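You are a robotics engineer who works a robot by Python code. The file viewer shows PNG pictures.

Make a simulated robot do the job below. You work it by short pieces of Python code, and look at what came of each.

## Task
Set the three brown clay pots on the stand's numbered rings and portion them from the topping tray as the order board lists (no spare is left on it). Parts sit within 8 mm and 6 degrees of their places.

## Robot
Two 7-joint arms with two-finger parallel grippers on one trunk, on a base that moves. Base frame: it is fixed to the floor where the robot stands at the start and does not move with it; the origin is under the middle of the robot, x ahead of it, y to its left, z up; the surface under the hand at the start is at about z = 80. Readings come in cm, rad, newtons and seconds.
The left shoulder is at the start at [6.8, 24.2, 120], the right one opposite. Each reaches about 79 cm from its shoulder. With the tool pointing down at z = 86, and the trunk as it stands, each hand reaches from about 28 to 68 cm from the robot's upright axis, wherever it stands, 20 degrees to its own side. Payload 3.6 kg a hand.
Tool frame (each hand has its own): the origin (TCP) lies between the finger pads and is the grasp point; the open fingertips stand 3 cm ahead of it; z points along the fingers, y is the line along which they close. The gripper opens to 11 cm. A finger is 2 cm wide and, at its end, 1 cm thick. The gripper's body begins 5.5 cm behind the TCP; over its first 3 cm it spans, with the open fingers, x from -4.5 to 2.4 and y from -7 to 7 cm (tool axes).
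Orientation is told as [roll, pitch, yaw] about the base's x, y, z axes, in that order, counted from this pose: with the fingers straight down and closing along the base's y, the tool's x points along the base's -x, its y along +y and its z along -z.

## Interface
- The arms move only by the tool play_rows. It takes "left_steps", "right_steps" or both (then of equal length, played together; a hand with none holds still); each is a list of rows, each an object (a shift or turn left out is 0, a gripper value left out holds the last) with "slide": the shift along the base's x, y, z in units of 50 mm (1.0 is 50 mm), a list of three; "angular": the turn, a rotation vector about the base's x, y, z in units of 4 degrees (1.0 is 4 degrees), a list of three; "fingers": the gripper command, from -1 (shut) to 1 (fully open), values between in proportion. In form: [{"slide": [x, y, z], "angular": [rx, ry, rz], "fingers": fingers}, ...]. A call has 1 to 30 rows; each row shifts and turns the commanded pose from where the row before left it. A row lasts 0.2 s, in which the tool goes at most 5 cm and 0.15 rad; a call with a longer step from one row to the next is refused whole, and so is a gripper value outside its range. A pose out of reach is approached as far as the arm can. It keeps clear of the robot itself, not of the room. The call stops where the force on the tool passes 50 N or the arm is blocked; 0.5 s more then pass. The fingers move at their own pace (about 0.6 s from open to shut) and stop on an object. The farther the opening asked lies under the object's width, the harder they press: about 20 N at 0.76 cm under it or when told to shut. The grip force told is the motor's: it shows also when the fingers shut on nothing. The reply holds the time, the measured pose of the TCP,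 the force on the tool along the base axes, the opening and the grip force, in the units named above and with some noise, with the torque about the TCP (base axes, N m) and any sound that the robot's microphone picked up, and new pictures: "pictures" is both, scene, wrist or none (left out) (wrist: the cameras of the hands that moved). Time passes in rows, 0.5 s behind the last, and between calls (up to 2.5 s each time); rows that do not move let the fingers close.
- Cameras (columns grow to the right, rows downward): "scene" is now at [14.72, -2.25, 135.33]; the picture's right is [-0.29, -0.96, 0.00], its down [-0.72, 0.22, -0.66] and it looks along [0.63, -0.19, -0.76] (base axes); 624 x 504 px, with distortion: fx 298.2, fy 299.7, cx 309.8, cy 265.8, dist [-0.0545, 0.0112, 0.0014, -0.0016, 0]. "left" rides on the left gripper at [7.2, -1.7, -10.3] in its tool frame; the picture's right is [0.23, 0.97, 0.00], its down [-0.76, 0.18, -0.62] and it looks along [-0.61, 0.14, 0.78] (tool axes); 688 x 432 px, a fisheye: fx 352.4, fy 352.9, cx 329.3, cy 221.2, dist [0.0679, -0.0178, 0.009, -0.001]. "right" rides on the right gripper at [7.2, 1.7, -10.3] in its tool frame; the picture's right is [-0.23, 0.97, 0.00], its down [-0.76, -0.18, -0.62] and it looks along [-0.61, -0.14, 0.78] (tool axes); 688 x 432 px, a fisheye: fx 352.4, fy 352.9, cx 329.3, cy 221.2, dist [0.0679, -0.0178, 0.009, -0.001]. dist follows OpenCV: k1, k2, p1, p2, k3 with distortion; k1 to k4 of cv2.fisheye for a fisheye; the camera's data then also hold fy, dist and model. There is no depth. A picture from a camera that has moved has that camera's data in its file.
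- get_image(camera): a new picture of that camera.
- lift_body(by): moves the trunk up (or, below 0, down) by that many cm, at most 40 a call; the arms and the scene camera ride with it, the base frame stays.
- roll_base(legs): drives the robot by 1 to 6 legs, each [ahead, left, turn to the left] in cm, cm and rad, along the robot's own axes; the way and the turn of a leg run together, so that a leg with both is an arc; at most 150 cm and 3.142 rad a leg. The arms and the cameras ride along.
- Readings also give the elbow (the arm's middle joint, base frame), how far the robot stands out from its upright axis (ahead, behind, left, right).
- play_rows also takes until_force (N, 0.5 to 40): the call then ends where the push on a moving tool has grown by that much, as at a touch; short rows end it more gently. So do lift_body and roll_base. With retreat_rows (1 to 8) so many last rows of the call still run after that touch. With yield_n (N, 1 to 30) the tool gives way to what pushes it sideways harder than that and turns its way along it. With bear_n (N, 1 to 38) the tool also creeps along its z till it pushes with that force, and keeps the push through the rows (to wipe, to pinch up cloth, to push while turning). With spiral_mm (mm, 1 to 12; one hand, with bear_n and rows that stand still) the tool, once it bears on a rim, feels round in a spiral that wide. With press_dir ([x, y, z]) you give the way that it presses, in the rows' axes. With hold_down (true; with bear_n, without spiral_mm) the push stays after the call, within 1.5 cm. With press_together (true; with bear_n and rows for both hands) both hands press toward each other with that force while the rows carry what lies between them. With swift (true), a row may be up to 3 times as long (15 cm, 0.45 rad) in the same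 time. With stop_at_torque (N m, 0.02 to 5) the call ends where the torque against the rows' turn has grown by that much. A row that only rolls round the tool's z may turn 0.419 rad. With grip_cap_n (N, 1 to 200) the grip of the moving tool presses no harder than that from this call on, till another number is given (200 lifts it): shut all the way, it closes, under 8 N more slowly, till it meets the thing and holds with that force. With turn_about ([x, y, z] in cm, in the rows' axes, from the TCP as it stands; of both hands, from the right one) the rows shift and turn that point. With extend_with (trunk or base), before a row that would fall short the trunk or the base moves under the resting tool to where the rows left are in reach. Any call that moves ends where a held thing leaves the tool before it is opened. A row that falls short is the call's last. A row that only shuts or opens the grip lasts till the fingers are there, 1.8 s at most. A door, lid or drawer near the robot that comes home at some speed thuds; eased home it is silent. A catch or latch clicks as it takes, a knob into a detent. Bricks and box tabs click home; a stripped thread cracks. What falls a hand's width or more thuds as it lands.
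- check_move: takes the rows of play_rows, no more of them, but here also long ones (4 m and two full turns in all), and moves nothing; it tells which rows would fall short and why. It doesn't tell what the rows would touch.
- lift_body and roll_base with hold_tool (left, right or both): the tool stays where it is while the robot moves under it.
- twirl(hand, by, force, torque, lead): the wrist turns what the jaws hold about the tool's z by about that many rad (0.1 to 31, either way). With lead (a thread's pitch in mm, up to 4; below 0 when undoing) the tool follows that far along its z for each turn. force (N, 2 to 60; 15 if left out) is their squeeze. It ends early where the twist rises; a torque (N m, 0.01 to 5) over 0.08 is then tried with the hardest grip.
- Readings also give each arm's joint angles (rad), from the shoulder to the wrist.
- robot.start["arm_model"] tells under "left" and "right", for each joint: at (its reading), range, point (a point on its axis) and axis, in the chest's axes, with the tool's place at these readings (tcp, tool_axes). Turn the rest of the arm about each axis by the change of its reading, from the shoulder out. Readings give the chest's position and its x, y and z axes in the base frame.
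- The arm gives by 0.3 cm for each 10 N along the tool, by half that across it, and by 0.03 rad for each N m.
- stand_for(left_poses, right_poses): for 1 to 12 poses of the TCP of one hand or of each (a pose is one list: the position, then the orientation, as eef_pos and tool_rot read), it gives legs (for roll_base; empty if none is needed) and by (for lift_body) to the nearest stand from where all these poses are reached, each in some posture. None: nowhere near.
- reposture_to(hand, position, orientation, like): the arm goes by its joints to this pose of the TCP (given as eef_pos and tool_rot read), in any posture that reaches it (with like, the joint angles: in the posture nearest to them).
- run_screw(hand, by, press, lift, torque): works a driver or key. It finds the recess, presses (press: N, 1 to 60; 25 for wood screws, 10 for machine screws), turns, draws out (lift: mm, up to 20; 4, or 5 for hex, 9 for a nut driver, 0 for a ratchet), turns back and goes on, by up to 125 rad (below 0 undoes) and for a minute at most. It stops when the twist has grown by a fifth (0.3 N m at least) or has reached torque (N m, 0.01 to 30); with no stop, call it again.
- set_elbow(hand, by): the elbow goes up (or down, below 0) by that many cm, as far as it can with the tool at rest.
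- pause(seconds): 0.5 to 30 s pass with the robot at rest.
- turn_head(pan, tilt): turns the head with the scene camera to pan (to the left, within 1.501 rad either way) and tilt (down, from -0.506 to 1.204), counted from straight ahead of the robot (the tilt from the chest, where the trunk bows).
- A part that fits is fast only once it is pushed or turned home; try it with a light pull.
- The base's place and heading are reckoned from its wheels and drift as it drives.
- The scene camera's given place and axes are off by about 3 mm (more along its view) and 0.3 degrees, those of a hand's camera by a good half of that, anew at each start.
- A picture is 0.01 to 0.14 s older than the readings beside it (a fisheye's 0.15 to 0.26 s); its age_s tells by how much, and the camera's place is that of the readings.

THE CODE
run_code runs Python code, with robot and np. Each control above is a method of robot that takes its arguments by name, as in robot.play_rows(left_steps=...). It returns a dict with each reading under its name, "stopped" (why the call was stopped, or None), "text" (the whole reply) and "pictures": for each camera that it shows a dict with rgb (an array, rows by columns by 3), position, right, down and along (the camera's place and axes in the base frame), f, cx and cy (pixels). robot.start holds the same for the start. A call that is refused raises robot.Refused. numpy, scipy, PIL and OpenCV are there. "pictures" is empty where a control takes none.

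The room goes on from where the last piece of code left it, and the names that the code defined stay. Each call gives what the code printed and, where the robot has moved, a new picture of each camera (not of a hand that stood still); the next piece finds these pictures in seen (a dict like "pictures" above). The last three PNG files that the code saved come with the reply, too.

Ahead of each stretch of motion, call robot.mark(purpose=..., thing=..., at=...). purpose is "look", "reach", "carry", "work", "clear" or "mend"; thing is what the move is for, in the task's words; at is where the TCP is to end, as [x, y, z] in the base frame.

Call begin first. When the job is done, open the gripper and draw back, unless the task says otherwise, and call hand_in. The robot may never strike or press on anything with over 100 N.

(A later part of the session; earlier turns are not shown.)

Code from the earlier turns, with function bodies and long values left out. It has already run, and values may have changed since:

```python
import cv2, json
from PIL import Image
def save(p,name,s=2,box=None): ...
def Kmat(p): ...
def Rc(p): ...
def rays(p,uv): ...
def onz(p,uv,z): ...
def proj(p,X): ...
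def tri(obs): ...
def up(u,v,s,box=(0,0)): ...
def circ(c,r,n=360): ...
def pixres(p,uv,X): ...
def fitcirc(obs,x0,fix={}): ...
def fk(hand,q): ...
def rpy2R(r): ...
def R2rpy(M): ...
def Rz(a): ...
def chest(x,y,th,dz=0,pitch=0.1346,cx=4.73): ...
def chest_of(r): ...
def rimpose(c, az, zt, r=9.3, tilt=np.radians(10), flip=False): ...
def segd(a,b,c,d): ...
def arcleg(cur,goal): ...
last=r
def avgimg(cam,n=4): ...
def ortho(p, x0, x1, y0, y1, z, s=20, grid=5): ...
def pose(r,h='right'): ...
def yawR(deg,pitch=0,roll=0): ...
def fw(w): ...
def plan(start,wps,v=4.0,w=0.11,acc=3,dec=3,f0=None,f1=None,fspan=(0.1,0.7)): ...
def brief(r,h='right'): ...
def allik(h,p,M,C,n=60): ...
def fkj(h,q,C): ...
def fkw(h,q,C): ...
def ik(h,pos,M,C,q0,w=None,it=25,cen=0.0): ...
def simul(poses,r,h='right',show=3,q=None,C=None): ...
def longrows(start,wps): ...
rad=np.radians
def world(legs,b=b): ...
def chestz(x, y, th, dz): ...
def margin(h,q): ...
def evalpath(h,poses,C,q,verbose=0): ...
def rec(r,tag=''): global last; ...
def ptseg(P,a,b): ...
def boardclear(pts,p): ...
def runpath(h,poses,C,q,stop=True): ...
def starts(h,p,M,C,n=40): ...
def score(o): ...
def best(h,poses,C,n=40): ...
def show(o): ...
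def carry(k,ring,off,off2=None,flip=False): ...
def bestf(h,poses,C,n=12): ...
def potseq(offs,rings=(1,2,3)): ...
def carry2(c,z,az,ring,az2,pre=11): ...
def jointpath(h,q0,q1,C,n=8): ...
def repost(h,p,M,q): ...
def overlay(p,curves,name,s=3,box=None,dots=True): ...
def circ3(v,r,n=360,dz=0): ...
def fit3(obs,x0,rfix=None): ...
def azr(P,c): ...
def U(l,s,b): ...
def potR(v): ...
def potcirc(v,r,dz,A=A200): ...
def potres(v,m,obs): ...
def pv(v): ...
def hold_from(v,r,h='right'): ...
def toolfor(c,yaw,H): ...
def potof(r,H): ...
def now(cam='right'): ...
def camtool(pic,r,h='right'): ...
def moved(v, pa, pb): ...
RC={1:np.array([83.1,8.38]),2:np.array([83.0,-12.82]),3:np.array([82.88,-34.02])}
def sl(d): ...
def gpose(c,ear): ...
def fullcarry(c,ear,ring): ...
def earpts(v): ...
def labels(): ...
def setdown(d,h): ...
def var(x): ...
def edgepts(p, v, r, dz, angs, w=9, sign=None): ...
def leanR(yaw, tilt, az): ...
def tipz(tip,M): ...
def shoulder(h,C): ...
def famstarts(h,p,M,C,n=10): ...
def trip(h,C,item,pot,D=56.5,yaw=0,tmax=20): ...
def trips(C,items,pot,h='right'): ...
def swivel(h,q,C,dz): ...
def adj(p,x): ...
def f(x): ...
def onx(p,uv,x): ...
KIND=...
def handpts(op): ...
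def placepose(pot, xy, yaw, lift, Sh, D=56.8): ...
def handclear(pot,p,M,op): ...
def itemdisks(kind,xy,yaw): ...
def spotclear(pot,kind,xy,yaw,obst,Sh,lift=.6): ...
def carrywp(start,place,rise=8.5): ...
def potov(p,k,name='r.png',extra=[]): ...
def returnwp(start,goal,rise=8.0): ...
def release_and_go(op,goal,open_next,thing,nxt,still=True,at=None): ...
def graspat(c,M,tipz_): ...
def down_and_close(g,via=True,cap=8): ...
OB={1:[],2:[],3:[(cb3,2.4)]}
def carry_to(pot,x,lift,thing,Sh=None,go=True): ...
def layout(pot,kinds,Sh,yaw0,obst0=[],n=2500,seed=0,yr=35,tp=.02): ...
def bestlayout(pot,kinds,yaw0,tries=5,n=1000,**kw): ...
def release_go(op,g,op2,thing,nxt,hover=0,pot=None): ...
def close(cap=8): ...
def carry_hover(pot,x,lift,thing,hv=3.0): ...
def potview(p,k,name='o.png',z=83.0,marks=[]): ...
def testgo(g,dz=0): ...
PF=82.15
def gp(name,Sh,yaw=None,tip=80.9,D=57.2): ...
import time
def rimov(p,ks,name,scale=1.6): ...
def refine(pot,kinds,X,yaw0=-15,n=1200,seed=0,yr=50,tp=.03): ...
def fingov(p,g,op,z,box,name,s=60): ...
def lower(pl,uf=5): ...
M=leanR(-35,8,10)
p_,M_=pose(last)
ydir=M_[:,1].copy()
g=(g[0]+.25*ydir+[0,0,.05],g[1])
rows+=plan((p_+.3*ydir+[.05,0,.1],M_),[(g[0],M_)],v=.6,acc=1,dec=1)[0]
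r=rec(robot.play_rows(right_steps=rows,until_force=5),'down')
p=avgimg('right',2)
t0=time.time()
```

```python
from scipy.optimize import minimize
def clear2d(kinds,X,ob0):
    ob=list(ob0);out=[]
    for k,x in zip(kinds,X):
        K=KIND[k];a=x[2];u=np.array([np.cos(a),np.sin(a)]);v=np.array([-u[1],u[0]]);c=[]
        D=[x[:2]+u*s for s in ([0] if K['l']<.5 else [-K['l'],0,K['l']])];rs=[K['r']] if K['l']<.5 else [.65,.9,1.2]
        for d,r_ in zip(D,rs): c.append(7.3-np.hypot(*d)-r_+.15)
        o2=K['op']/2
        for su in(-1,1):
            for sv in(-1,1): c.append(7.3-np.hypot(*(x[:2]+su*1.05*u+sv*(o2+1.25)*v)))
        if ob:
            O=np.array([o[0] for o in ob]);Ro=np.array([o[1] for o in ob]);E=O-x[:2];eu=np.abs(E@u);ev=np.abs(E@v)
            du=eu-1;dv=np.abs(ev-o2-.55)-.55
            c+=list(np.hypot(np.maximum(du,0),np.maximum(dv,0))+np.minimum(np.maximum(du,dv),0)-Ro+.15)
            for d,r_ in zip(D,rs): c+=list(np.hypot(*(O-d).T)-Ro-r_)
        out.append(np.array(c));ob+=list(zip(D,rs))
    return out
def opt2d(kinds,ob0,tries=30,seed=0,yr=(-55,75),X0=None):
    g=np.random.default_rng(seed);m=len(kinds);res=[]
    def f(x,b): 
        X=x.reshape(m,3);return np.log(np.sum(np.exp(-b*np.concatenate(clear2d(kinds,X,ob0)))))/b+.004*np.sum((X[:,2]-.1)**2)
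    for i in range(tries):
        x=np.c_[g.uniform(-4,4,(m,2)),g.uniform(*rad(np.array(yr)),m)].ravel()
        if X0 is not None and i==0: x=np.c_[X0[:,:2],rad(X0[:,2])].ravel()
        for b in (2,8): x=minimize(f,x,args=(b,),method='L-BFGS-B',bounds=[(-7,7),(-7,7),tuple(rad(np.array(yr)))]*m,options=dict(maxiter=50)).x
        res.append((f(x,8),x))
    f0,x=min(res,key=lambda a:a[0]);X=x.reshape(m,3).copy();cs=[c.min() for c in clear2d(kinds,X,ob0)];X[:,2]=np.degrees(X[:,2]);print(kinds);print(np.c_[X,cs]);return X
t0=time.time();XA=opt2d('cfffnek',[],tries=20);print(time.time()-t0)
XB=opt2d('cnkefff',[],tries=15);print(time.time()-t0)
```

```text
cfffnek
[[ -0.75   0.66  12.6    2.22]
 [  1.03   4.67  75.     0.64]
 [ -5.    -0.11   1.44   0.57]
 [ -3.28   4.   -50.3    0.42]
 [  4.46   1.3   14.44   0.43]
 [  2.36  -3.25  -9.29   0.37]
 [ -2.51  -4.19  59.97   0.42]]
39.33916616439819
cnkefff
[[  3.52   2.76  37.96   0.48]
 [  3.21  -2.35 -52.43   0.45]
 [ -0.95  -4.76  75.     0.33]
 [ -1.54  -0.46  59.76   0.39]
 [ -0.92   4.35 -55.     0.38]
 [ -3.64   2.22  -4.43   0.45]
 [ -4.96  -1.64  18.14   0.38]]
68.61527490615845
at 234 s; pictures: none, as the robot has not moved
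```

```python
LAY1=XA.copy();p_,M_=pose(last)
def carry_pose(pl,thing,dec=5,mincl=8.8):
    rows,ps=plan(pose(last),carrywp(pose(last),pl),v=4.6,acc=3,dec=dec)
    o=runpath('right',ps,chest_of(last),np.array(last['right_joint angles']));cm_=robot.check_move(right_steps=rows)['text']
    print('rows',len(rows),show(o),cm_);assert o and o['cl']>mincl and cm_.startswith('every')
    robot.mark(purpose='carry',thing=thing,at=[float(a) for a in pl[0]])
    r=rec(robot.play_rows(right_steps=rows),'carry');brief(r);print('   aim',pl[0]);return r
pl=(tipz([*(RC[1]+LAY1[0,:2]),PF+1.05],M_),M_);print(handclear(1,*pl,5.5)[0])
r=carry_pose(pl,'red cabbage')
p=avgimg('right',2);potview(p,1,'b.png',z=83.1,marks=[(LAY1[0,:2],2.4)]);rimov(p,[1,2],'a.png')
```

```text
2.0314007637986577
rows 14 sc 0.69 m 0.68 cl 11.5 dq 0.20 q0 [ 1.08  0.48 -1.09  0.71  1.42 -1.42  1.78] q1 [ 0.65  1.34 -1.04  1.38  1.68 -1.12  1.53] every row is in reach
t 237.1 stop None pos [81.96  9.05 86.19] rpy [  5.44  -5.73 -35.24] F [-0.4, -0.4, 0.1] T [0.01, -0.01, 0.0] w 4.65 g 6.4 
   q [0.627, 1.344, -1.012, 1.382, 1.686, -1.127, 1.529] elb [56.53, -2.89, 118.72] chest [20.61, 38.32, 126.39]
   > right joints allow a turn about the tool's z of: [1.396, -4.538]
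   aim [81.94  9.14 86.17]
at 237 s; pictures: scene, right, b.png, a.png
```

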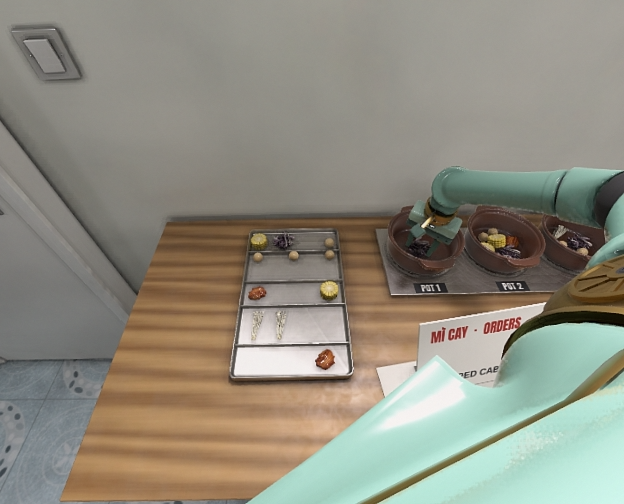

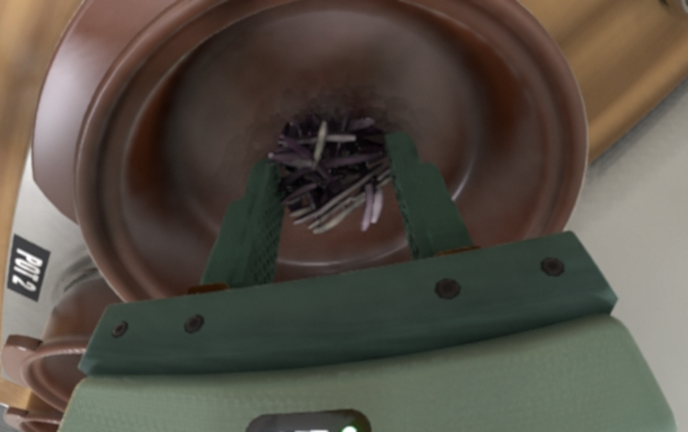

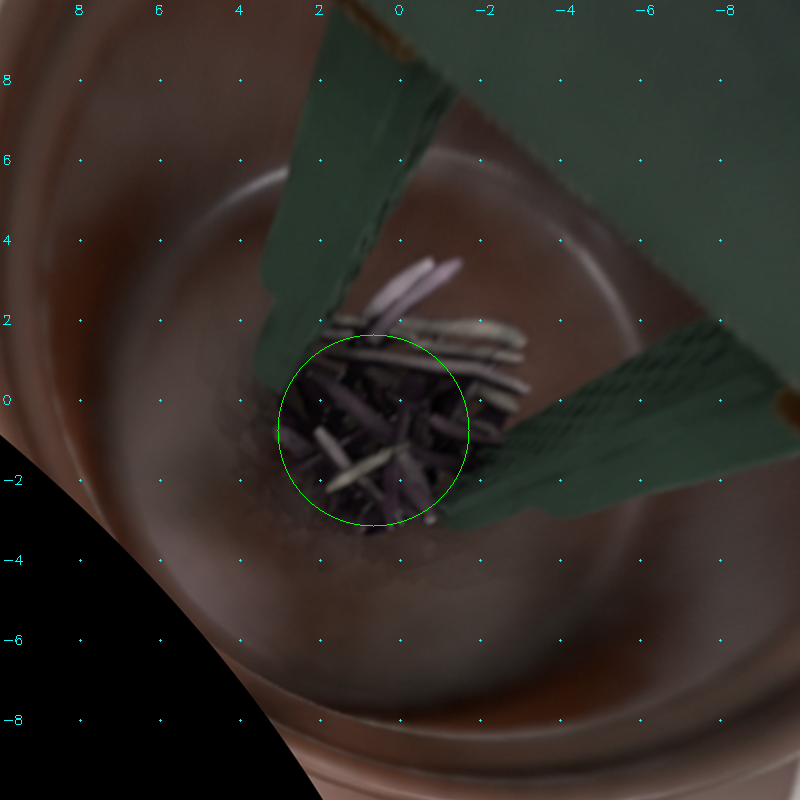

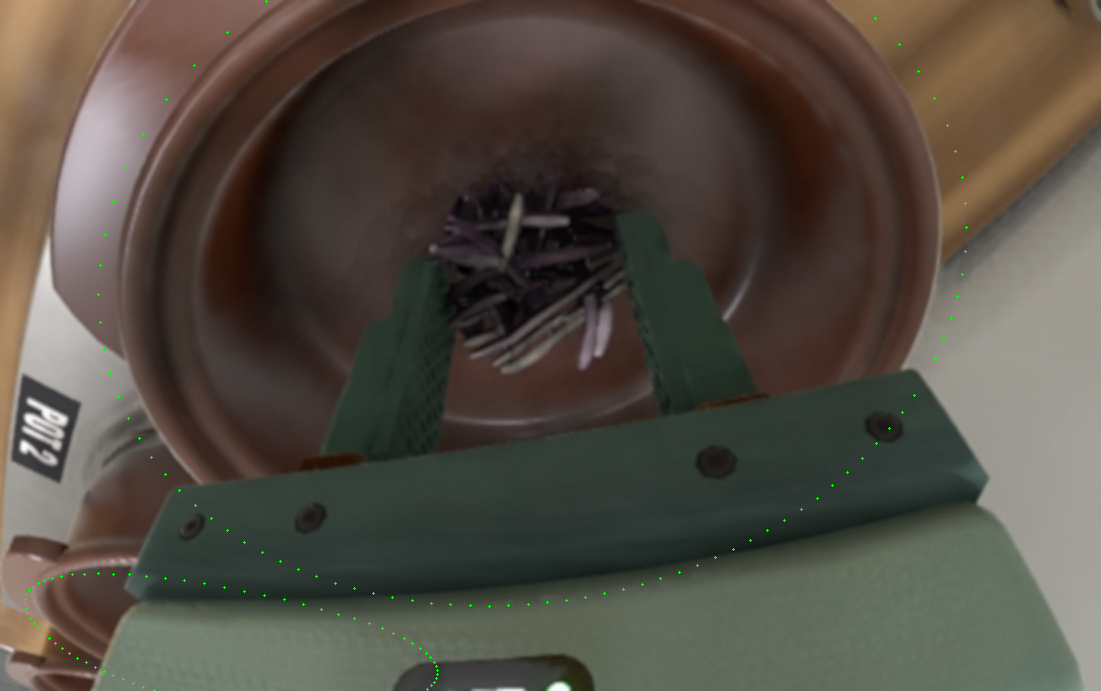

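```python
M=leanR(50,4,50);lat=np.array([np.cos(rad(50)),np.sin(rad(50)),0]);g=graspat(np.array([86.85,32.35,81.6])+.45*lat,M,81.1);Sh=shoulder('right',chest_of(last));print(np.linalg.norm(g[0]-19*M[:,2]-Sh))
pic=release_go(5.5,g,3.2,'red cabbage','fish ball',hover=3.0)
potview(pic,1,'a.png',z=83.1,marks=[(LAY1[0,:2],2.4)])
p=avgimg('right',3);RF8=p;im=fingov(p,g,3.2,81.5,(80,93,27,39),None,70);Image.fromarray((255*(im/255.)**.8).astype(np.uint8)).save('b.png')
```

```text
57.28820207911215
rows 19 sc 0.59 m 0.79 cl 10.7 dq 0.13 q0 [ 0.62  1.34 -1.01  1.38  1.68 -1.12  1.53] q1 [ 0.98  0.64 -0.95  0.83  1.52 -1.51  0.22] every row is in reach
t 241.8 stop None pos [87.   32.42 87.04] rpy [ 0.06 -3.67 49.79] F [-0.4, 0.2, 0.2] T [-0.02, -0.01, -0.01] w 3.17 g 0.2 
   q [1.023, 0.707, -1.0, 0.946, 1.602, -1.59, 0.312] elb [63.24, 15.12, 112.33] chest [20.62, 38.34, 126.37]
   > right joints allow a turn about the tool's z of: [2.618, -3.316]
   aim [86.89 32.4  87.09]
at 242 s; pictures: scene, right, a.png, b.png
```

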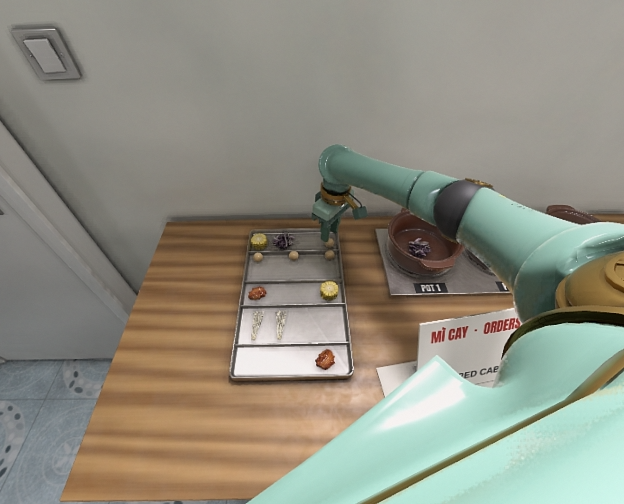

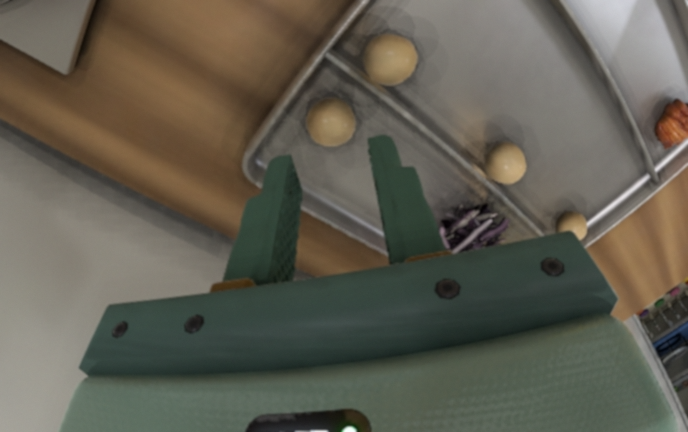

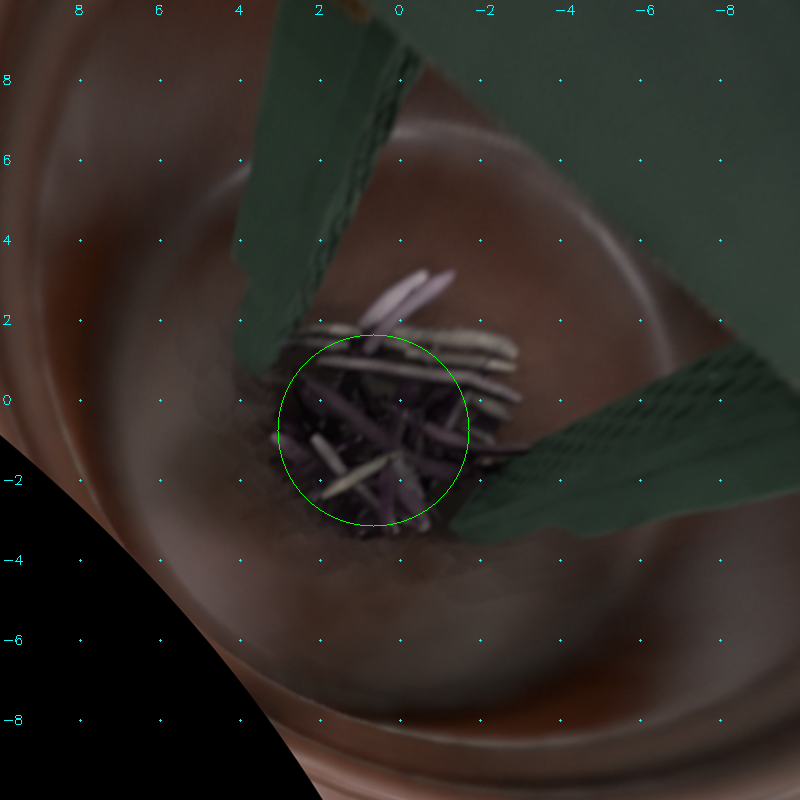

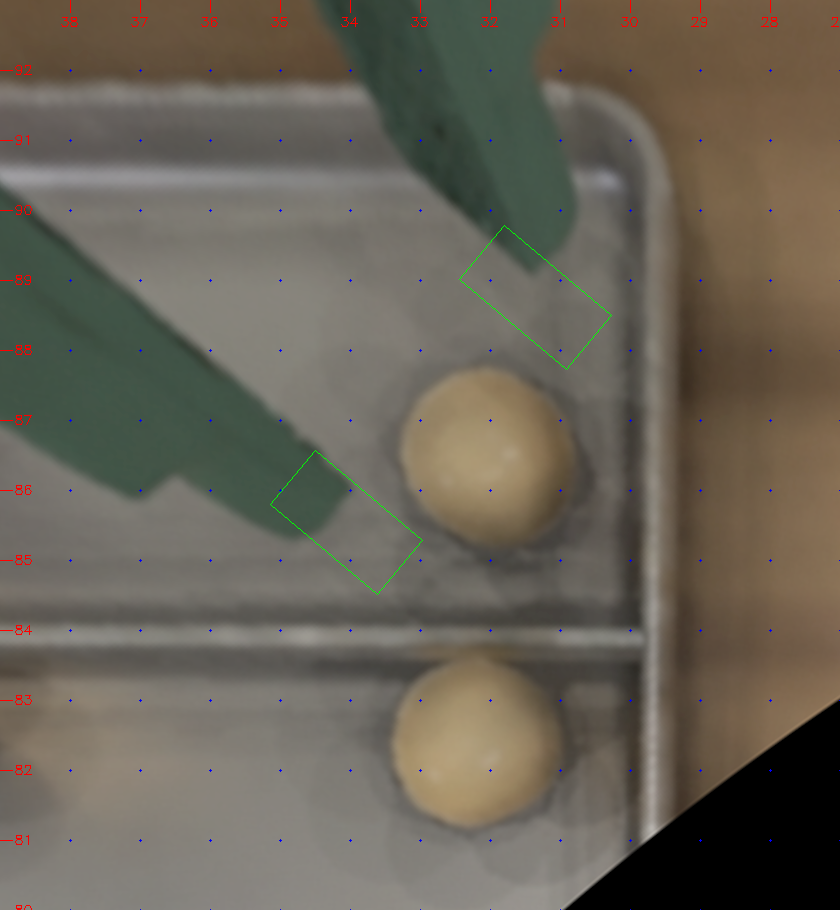

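```python
p_,M_=pose(last);w=last['right_width']
im=cv2.resize(RF8['rgb'].astype(np.uint8),None,fx=4,fy=4,interpolation=cv2.INTER_CUBIC)
for sg in (-1,1):
    P=np.array([[-1,sg*w/2,3],[1,sg*w/2,3],[1,sg*(w/2+1),3],[1,sg*(w/2+1),1],[1,sg*w/2,1],[1,sg*w/2,3]])@M_.T+p_
    cv2.polylines(im,[np.int32((proj(RF8,P)+.5)*4)],False,(0,255,0),1)
for d in (2.45,5.45): 
    u=proj(RF8,(p_+M_[:,2]*d)[None])[0] if proj(RF8,(p_+M_[:,2]*d)[None]).ndim>1 else proj(RF8,(p_+M_[:,2]*d)[None]);print(d,u);cv2.circle(im,tuple(np.int32((u+.5)*4)),3,(255,0,0),-1)
Image.fromarray(im[80:1100,850:1900]).save('a.png'); print(RF8['position'],p_+M_@np.array([7.2,1.7,-10.3]))
```

```text
2.45 [333.06 173.4 ]
5.45 [332.48 142.37]
[80.59 27.24 96.91] [80.65 27.52 96.86]
at 242 s; pictures: a.png
```

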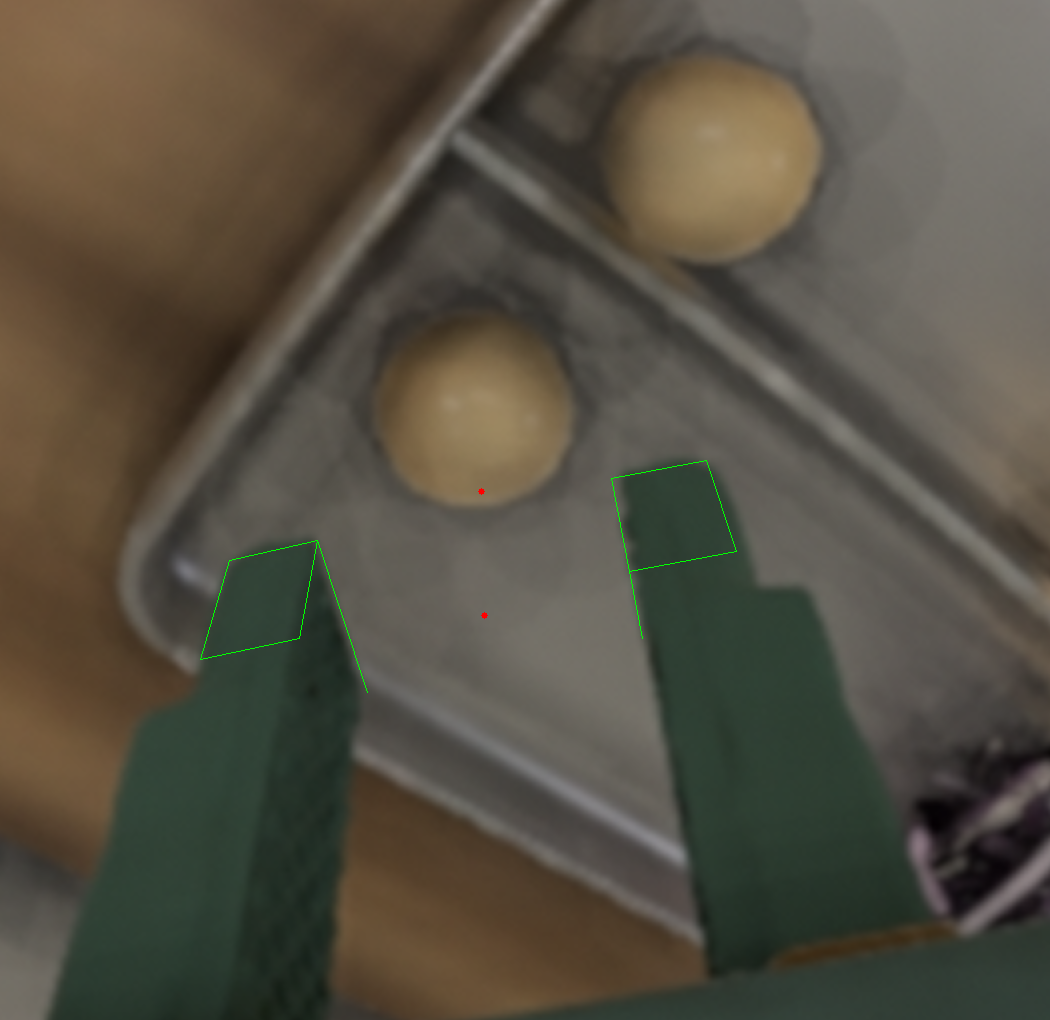

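```python
M=leanR(54,4,54);lat=np.array([np.cos(rad(54)),np.sin(rad(54)),0]);g=graspat(np.array([86.5,32.05,81.6])+.52*lat,M,81.12)
rows,ps=plan(pose(last),[(g[0]-g[1][:,2]*1.8,g[1]),g],v=1.5,acc=2,dec=2)
r=rec(robot.play_rows(right_steps=rows,until_force=5),'down');brief(r);print(g[0]);close()
p=avgimg('right',2);save(p,'a.png',1.5)
```

```text
t 243.8 stop stopped in row 4 (right hand): the force on the tool changed by as much as was asked; the commanded pose now lies on the row's line, as far along as the tool got pos [86.6  32.22 84.63] rpy [-0.11 -4.13 53.86] F [0.9, -0.1, 0.1] T [0.01, -0.01, 0.03] w 3.17 g 0.1 
   q [0.988, 0.682, -0.993, 0.895, 1.564, -1.513, 0.185] elb [62.53, 15.48, 111.46] chest [20.56, 38.33, 126.37]
   > right joints allow a turn about the tool's z of: [2.793, -3.142]
   > stopped in row 4 (right hand): the force on the tool changed by as much as was asked; the commanded pose now lies on the row's line, as far along as the tool got
[86.7  32.33 84.11]
NOT CLOSED
at 244 s; pictures: scene, right, a.png
```

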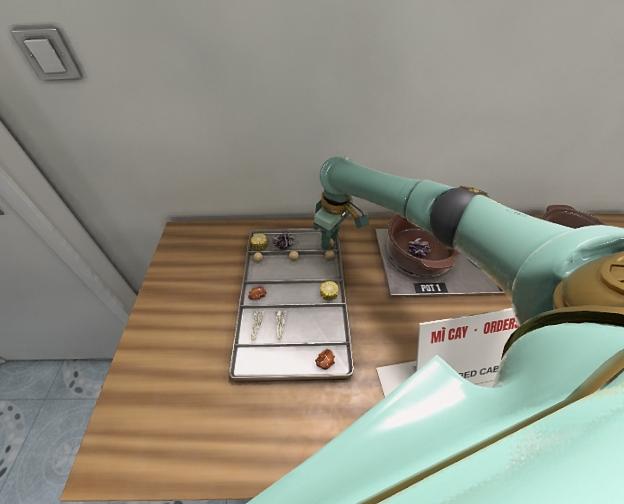

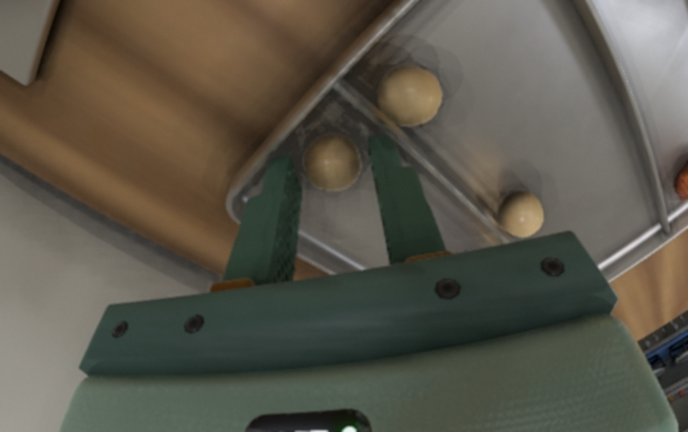

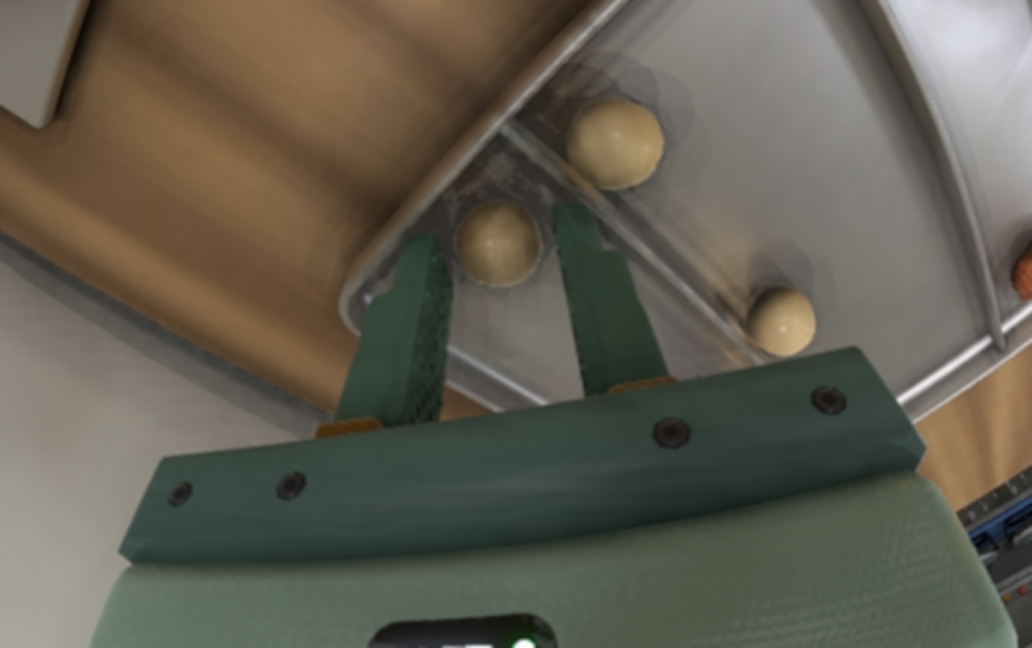

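```python
p_,M_=pose(last);d=rays(p,(332,163));d=np.array(d).ravel();o=np.array(p['position']);B=o+d*((81.6-o[2])/d[2]);print(B,M_.T@(B-p_))
rows=[{'slide':[float(a) for a in (.4*lat+[0,0,.05])/5],'fingers':fw(2.8)},{'slide':[0,0,-.06]},{'slide':[0,0,-.05]}]
r=rec(robot.play_rows(right_steps=rows,until_force=5),'down');brief(r);close()
p=avgimg('right',2);save(p,'a.png',1.5)
```

```text
[86.69 32.57 81.6 ] [-0.12  0.14  3.05]
t 244.7 stop None pos [86.92 32.67 84.2 ] rpy [ 0.06 -4.24 53.8 ] F [-1.1, -0.4, 0.1] T [-0.03, 0.0, -0.02] w 2.76 g 0.0 
   q [0.997, 0.654, -0.993, 0.848, 1.553, -1.499, 0.159] elb [62.75, 16.39, 111.4] chest [20.61, 38.34, 126.38]
   > right joints allow a turn about the tool's z of: [2.793, -3.142]
t 245.3 stop None pos [86.9  32.63 84.15] rpy [-0.06 -4.13 54.26] F [0.3, 0.3, 1.1] T [0.0, -0.01, 0.01] w 2.28 g 7.4 
   q [0.995, 0.654, -0.993, 0.845, 1.553, -1.499, 0.148] elb [62.8, 16.27, 111.06] chest [20.58, 38.34, 126.38]
   > right joints allow a turn about the tool's z of: [2.793, -3.142]
at 245 s; pictures: scene, right, a.png
```

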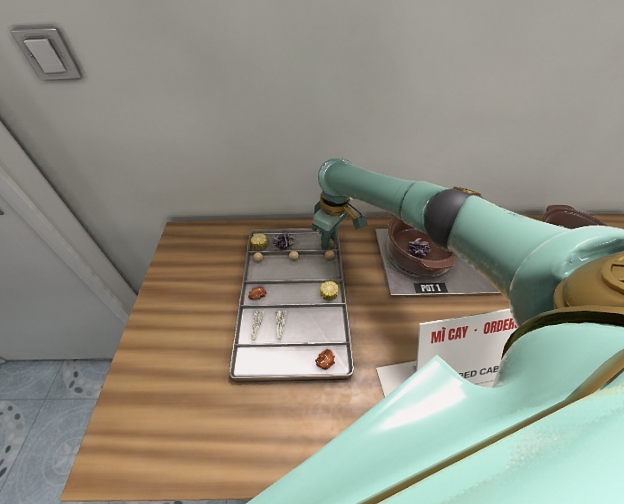

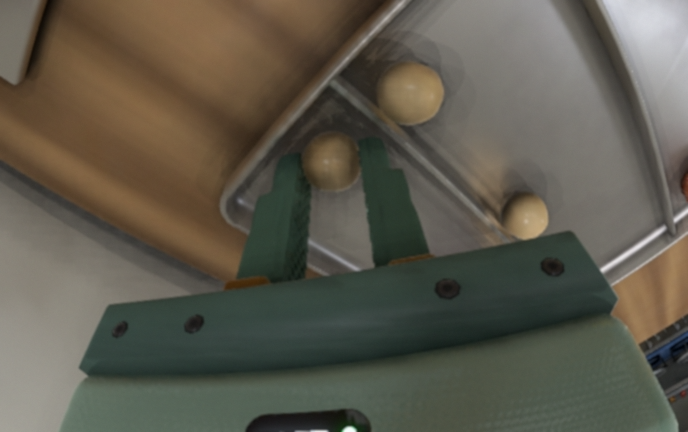

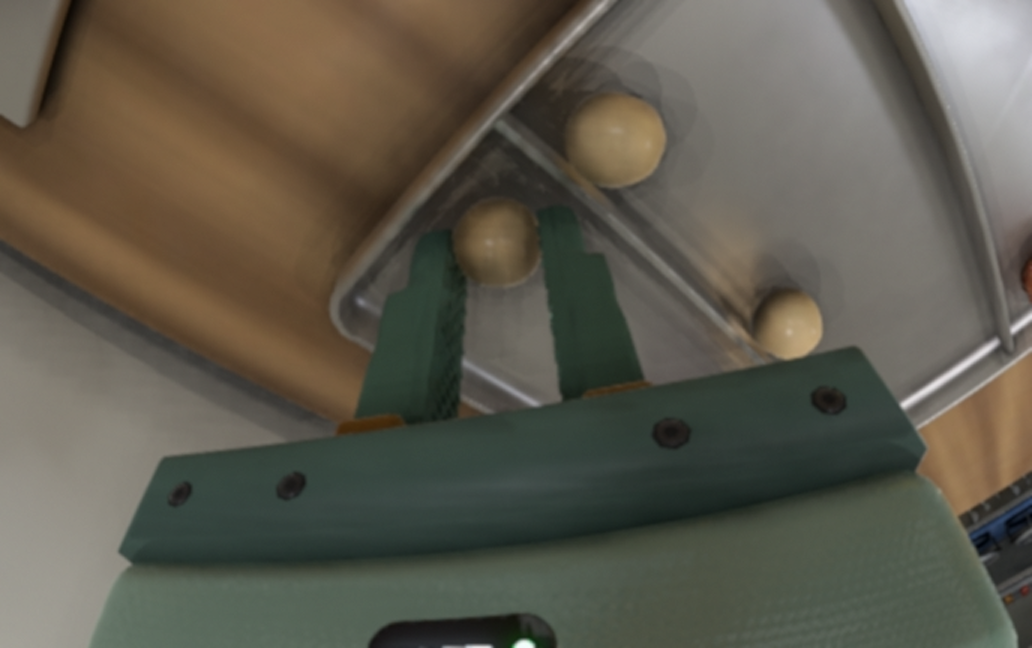

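```python
OB[1]=[(np.array([-.9,.55]),2.45)]
LAY1[1:]=opt2d('fffnek',OB[1],tries=1,X0=LAY1[1:])
x=LAY1[1].copy();x[2]=min(x[2],68);u=np.array([np.cos(rad(x[2])),np.sin(rad(x[2]))]);x[:2]+=.15*u
print(spotclear(1,'f',x[:2],x[2],OB[1],Sh))
pl=placepose(1,x[:2],x[2],.85,Sh);print(pl[2])
r=carry_pose(pl[:2],'fish ball')
p=avgimg('right',2);potview(p,1,'b.png',z=83.3,marks=[(LAY1[1,:2],1.2)])
```

```text
fffnek
[[  1.26   4.15  65.27   0.5 ]
 [ -5.07   0.24  -2.86   0.49]
 [ -2.92   4.22 -54.11   0.43]
 [  4.46   1.14  10.82   0.4 ]
 [  2.22  -3.36  -9.66   0.4 ]
 [ -2.79  -4.01  55.92   0.43]]
(np.float64(0.9464615993774148), 0)
0
rows 12 sc 0.61 m 0.80 cl 10.9 dq 0.14 q0 [ 1.    0.65 -0.99  0.84  1.55 -1.5   0.15] q1 [ 0.75  1.11 -0.91  1.12  1.75 -1.49 -0.21] every row is in reach
t 248.1 stop None pos [84.32 12.85 86.08] rpy [-0.06  0.   65.15] F [-0.8, 0.1, 0.4] T [0.03, -0.02, -0.01] w 2.28 g 7.2 
   q [0.735, 1.112, -0.885, 1.136, 1.744, -1.497, -0.201] elb [59.28, 2.38, 114.71] chest [20.59, 38.32, 126.38]
   > right joints allow a turn about the tool's z of: [3.142, -2.793]
   aim [84.43 12.81 86.  ]
at 248 s; pictures: scene, right, b.png
```

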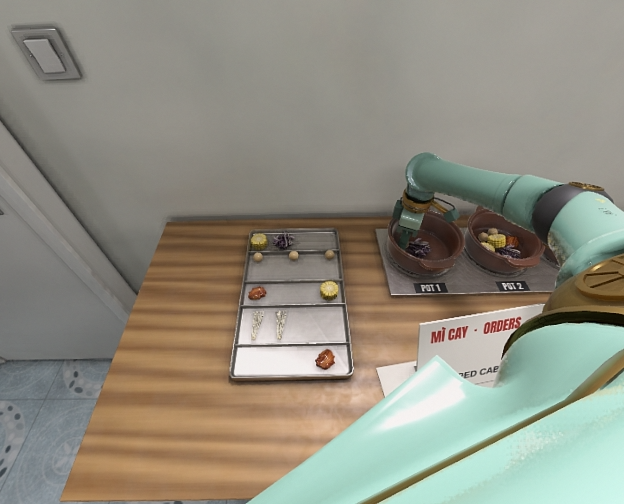

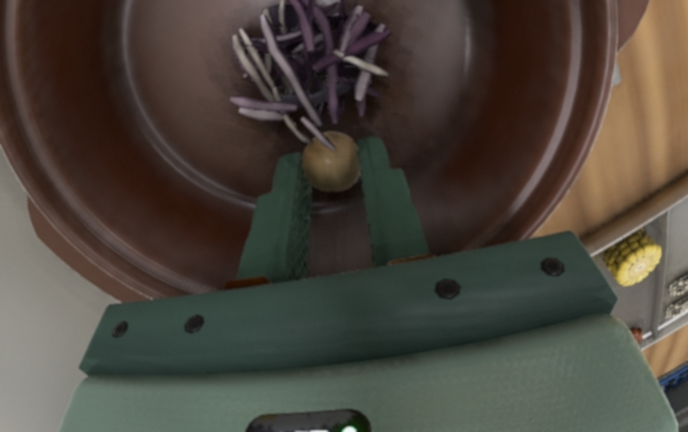

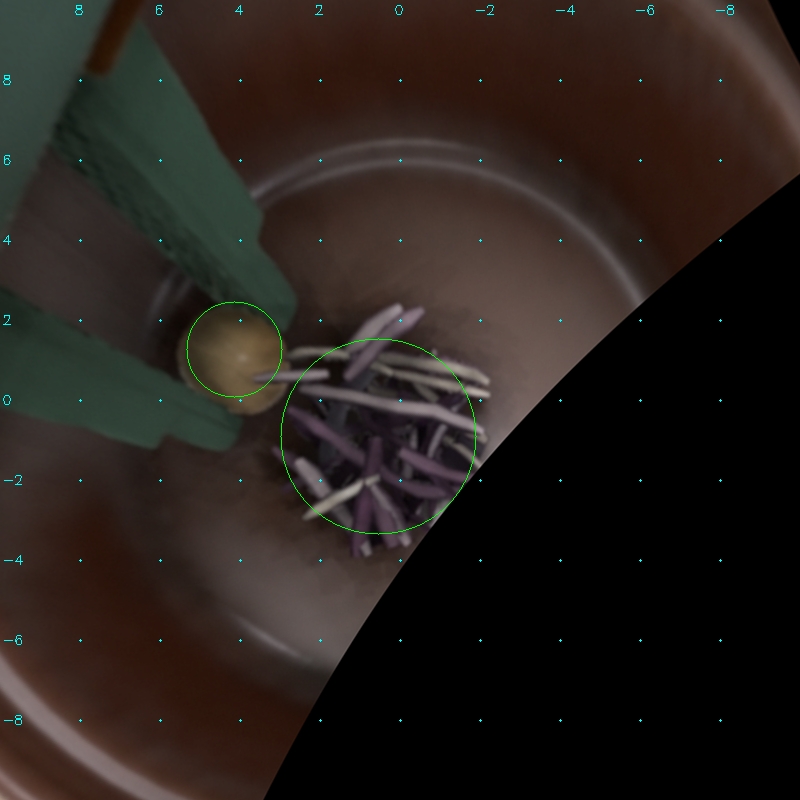

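```python
OB[1].append((np.array([1.0,4.1]),1.22))
M=leanR(15,16,45);g=graspat(np.array([82.1,51.3,81.6]),M,81.15);Sh=shoulder('right',chest_of(last));print(np.linalg.norm(g[0]-19*M[:,2]-Sh))
pic=release_go(3.2,g,3.1,'fish ball','fish ball',hover=2.8)
potview(pic,1,'a.png',z=83.3)
p=avgimg('right',3);im=fingov(p,g,3.1,81.55,(76,89,45,57),None,70);Image.fromarray((255*(im/255.)**.8).astype(np.uint8)).save('b.png')
```

```text
56.36870106515662
rows 15 sc 0.43 m 0.78 cl 9.5 dq 0.20 q0 [ 0.73  1.11 -0.89  1.14  1.74 -1.49 -0.2 ] q1 [ 1.01  0.38 -1.06  0.92  1.26 -1.31  1.14] every row is in reach
t 252.1 stop None pos [80.99 50.32 86.52] rpy [  8.25 -13.81  13.92] F [0.2, -0.4, 0.0] T [0.03, 0.02, 0.01] w 3.18 g 0.1 
   q [1.021, 0.454, -1.075, 1.077, 1.304, -1.4, 1.244] elb [61.77, 22.42, 109.85] chest [20.6, 38.35, 126.34]
   > right joints allow a turn about the tool's z of: [1.745, -4.189]
   aim [81.06 50.26 86.73]
at 252 s; pictures: scene, right, a.png, b.png
```

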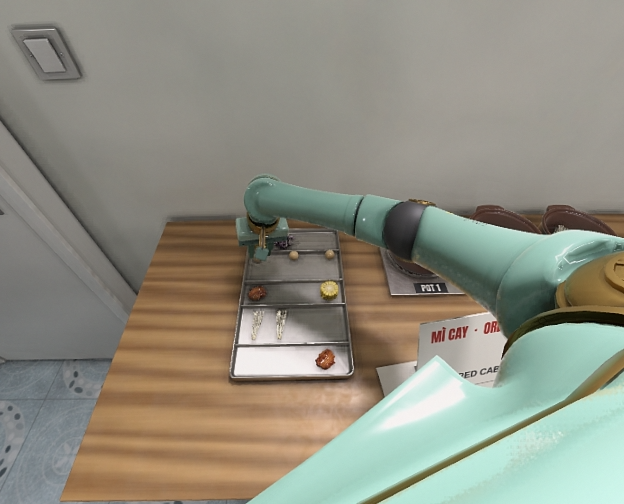

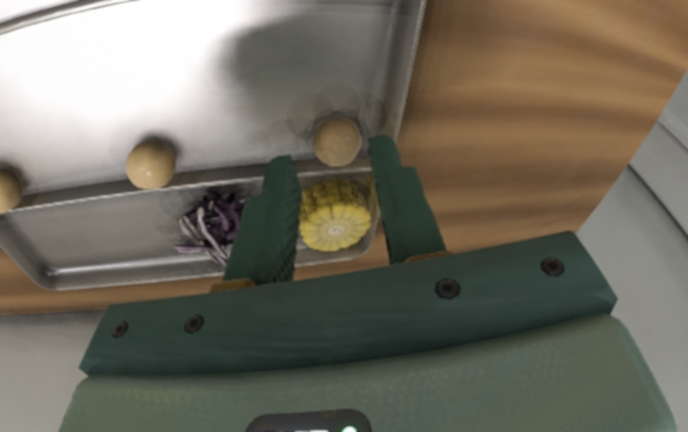

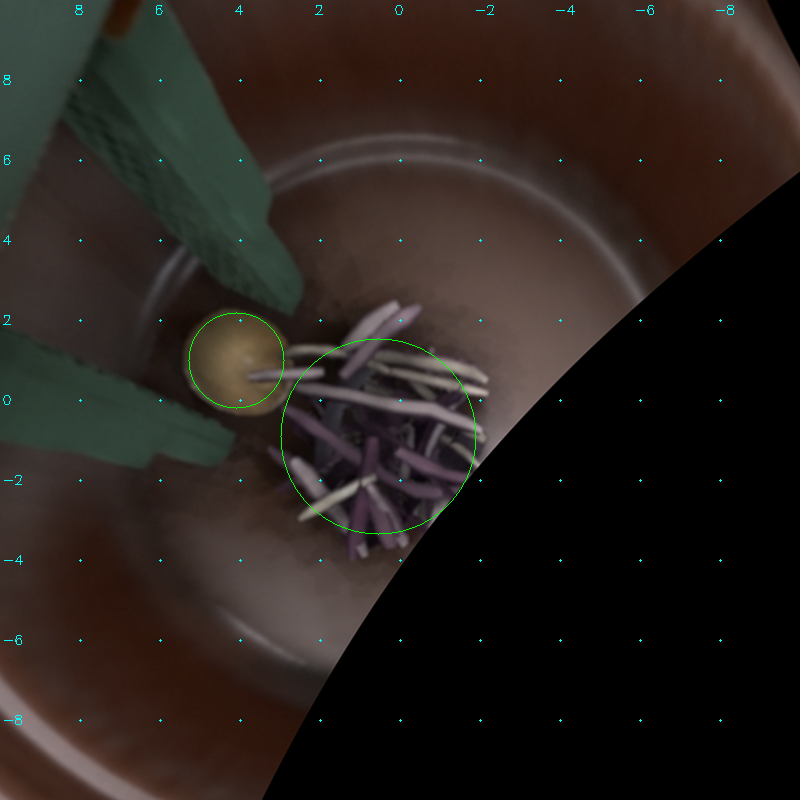

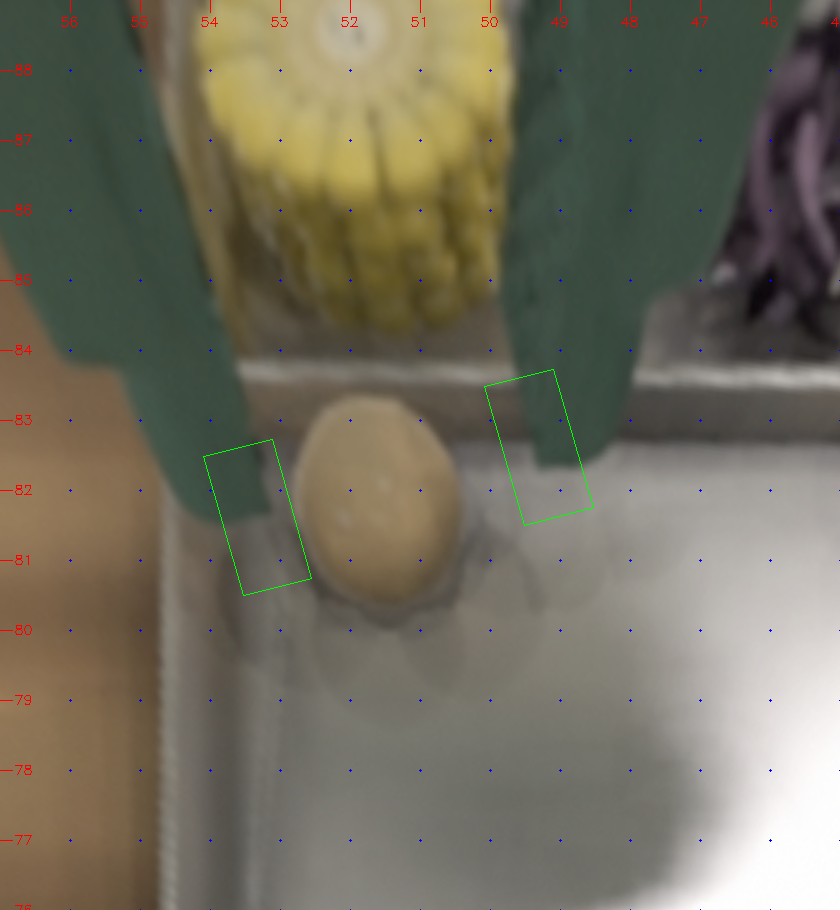

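```python
g=graspat(np.array([81.95,51.58,81.6]),M,81.15)
rows,ps=plan(pose(last),[(g[0]-g[1][:,2]*1.8,g[1]),g],v=1.5,acc=2,dec=2,f0=fw(2.87),f1=fw(2.87))
r=rec(robot.play_rows(right_steps=rows,until_force=5),'down');brief(r);print(g[0]);close()
p=avgimg('right',2);save(p,'a.png',1.5)
```

```text
t 253.5 stop None pos [81.49 50.89 84.11] rpy [  8.31 -13.75  13.98] F [0.5, 0.9, 0.1] T [-0.02, 0.0, -0.02] w 2.89 g 0.0 
   q [1.019, 0.386, -1.075, 0.93, 1.271, -1.312, 1.15] elb [61.19, 24.48, 109.46] chest [20.6, 38.35, 126.34]
   > right joints allow a turn about the tool's z of: [1.92, -4.189]
[81.46 51.09 84.03]
t 254.4 stop None pos [81.5  50.9  84.09] rpy [  8.31 -13.92  14.04] F [-0.1, -0.2, 0.0] T [0.0, -0.01, 0.01] w 2.21 g 6.9 
   q [1.016, 0.389, -1.075, 0.939, 1.265, -1.311, 1.155] elb [61.0, 24.2, 109.4] chest [20.6, 38.35, 126.34]
   > right joints allow a turn about the tool's z of: [1.92, -4.189]
at 254 s; pictures: scene, right, a.png
```

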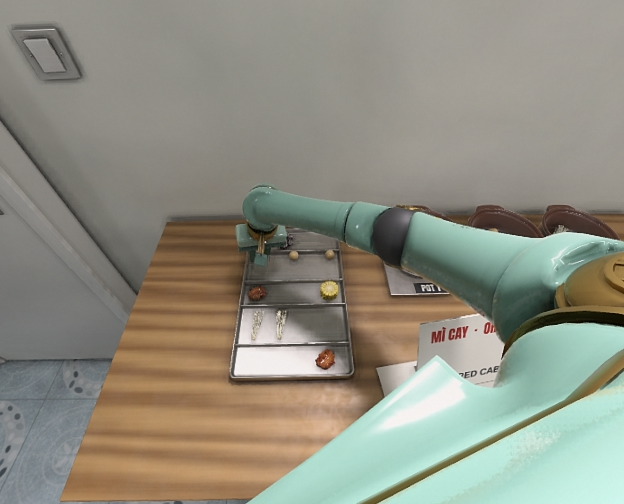

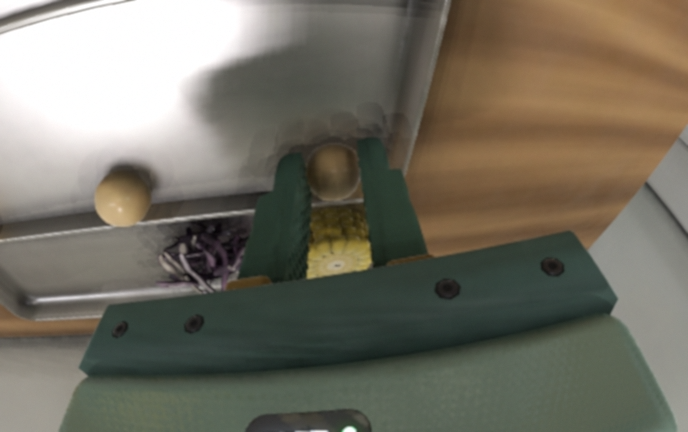

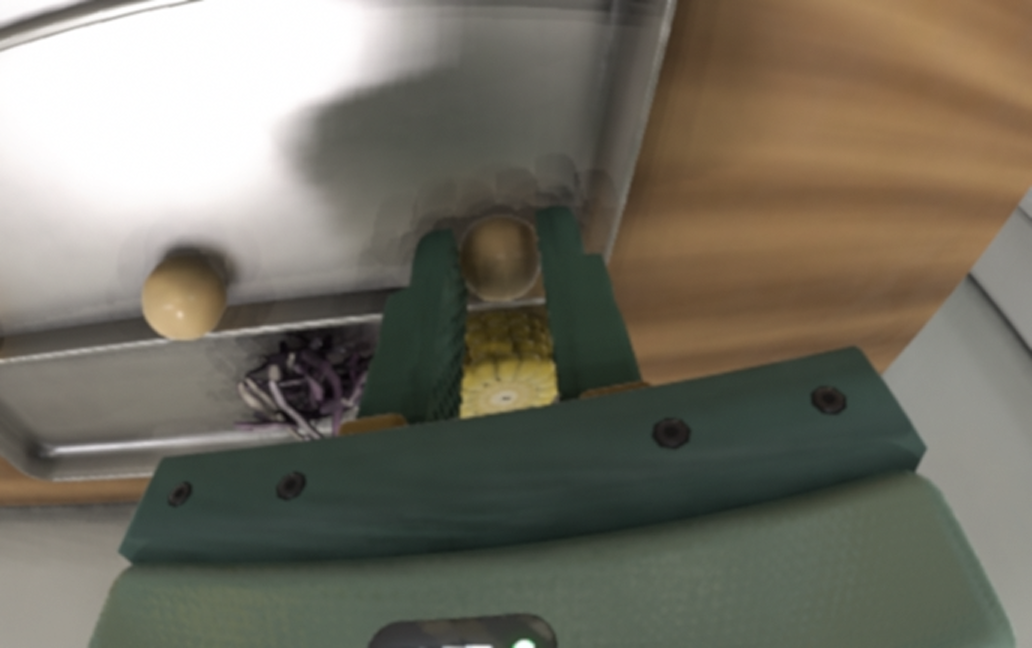

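```python
OB[1][0]=(np.array([-.95,.55]),2.45)
LAY1[2:]=opt2d('ffnek',OB[1],tries=1,X0=LAY1[2:])
x=LAY1[2];print(spotclear(1,'f',x[:2],x[2],OB[1],Sh))
pl=placepose(1,x[:2],x[2],.8,Sh);print(pl[2])
r=carry_pose(pl[:2],'fish ball')
p=avgimg('right',2);potview(p,1,'b.png',z=83.3,marks=[(LAY1[2,:2],1.2)])
```

```text
ffnek
[[ -5.09   0.06  -0.63   0.46]
 [ -3.07   4.13 -52.33   0.42]
 [  4.36   1.44  15.19   0.42]
 [  2.4   -3.2   -6.34   0.43]
 [ -2.6   -4.11  58.36   0.45]]
(np.float64(0.7640902498671631), 0)
0
rows 16 sc 0.44 m 0.77 cl 9.5 dq 0.19 q0 [ 1.01  0.39 -1.08  0.93  1.26 -1.31  1.15] q1 [ 0.59  1.38 -1.02  1.45  1.79 -1.23  0.97] every row is in reach
t 258.0 stop None pos [78.19  8.44 86.18] rpy [-0.34 -0.17 -0.46] F [-0.5, -0.8, 3.7] T [-0.01, -0.06, 0.01] w 2.21 g 7.2 
   q [0.616, 1.381, -1.042, 1.443, 1.791, -1.241, 0.969] elb [55.91, -3.5, 119.72] chest [20.5, 38.32, 126.31]
   > right joints allow a turn about the tool's z of: [1.92, -3.84]
   aim [78.01  8.59 85.95]
at 258 s; pictures: scene, right, b.png
```

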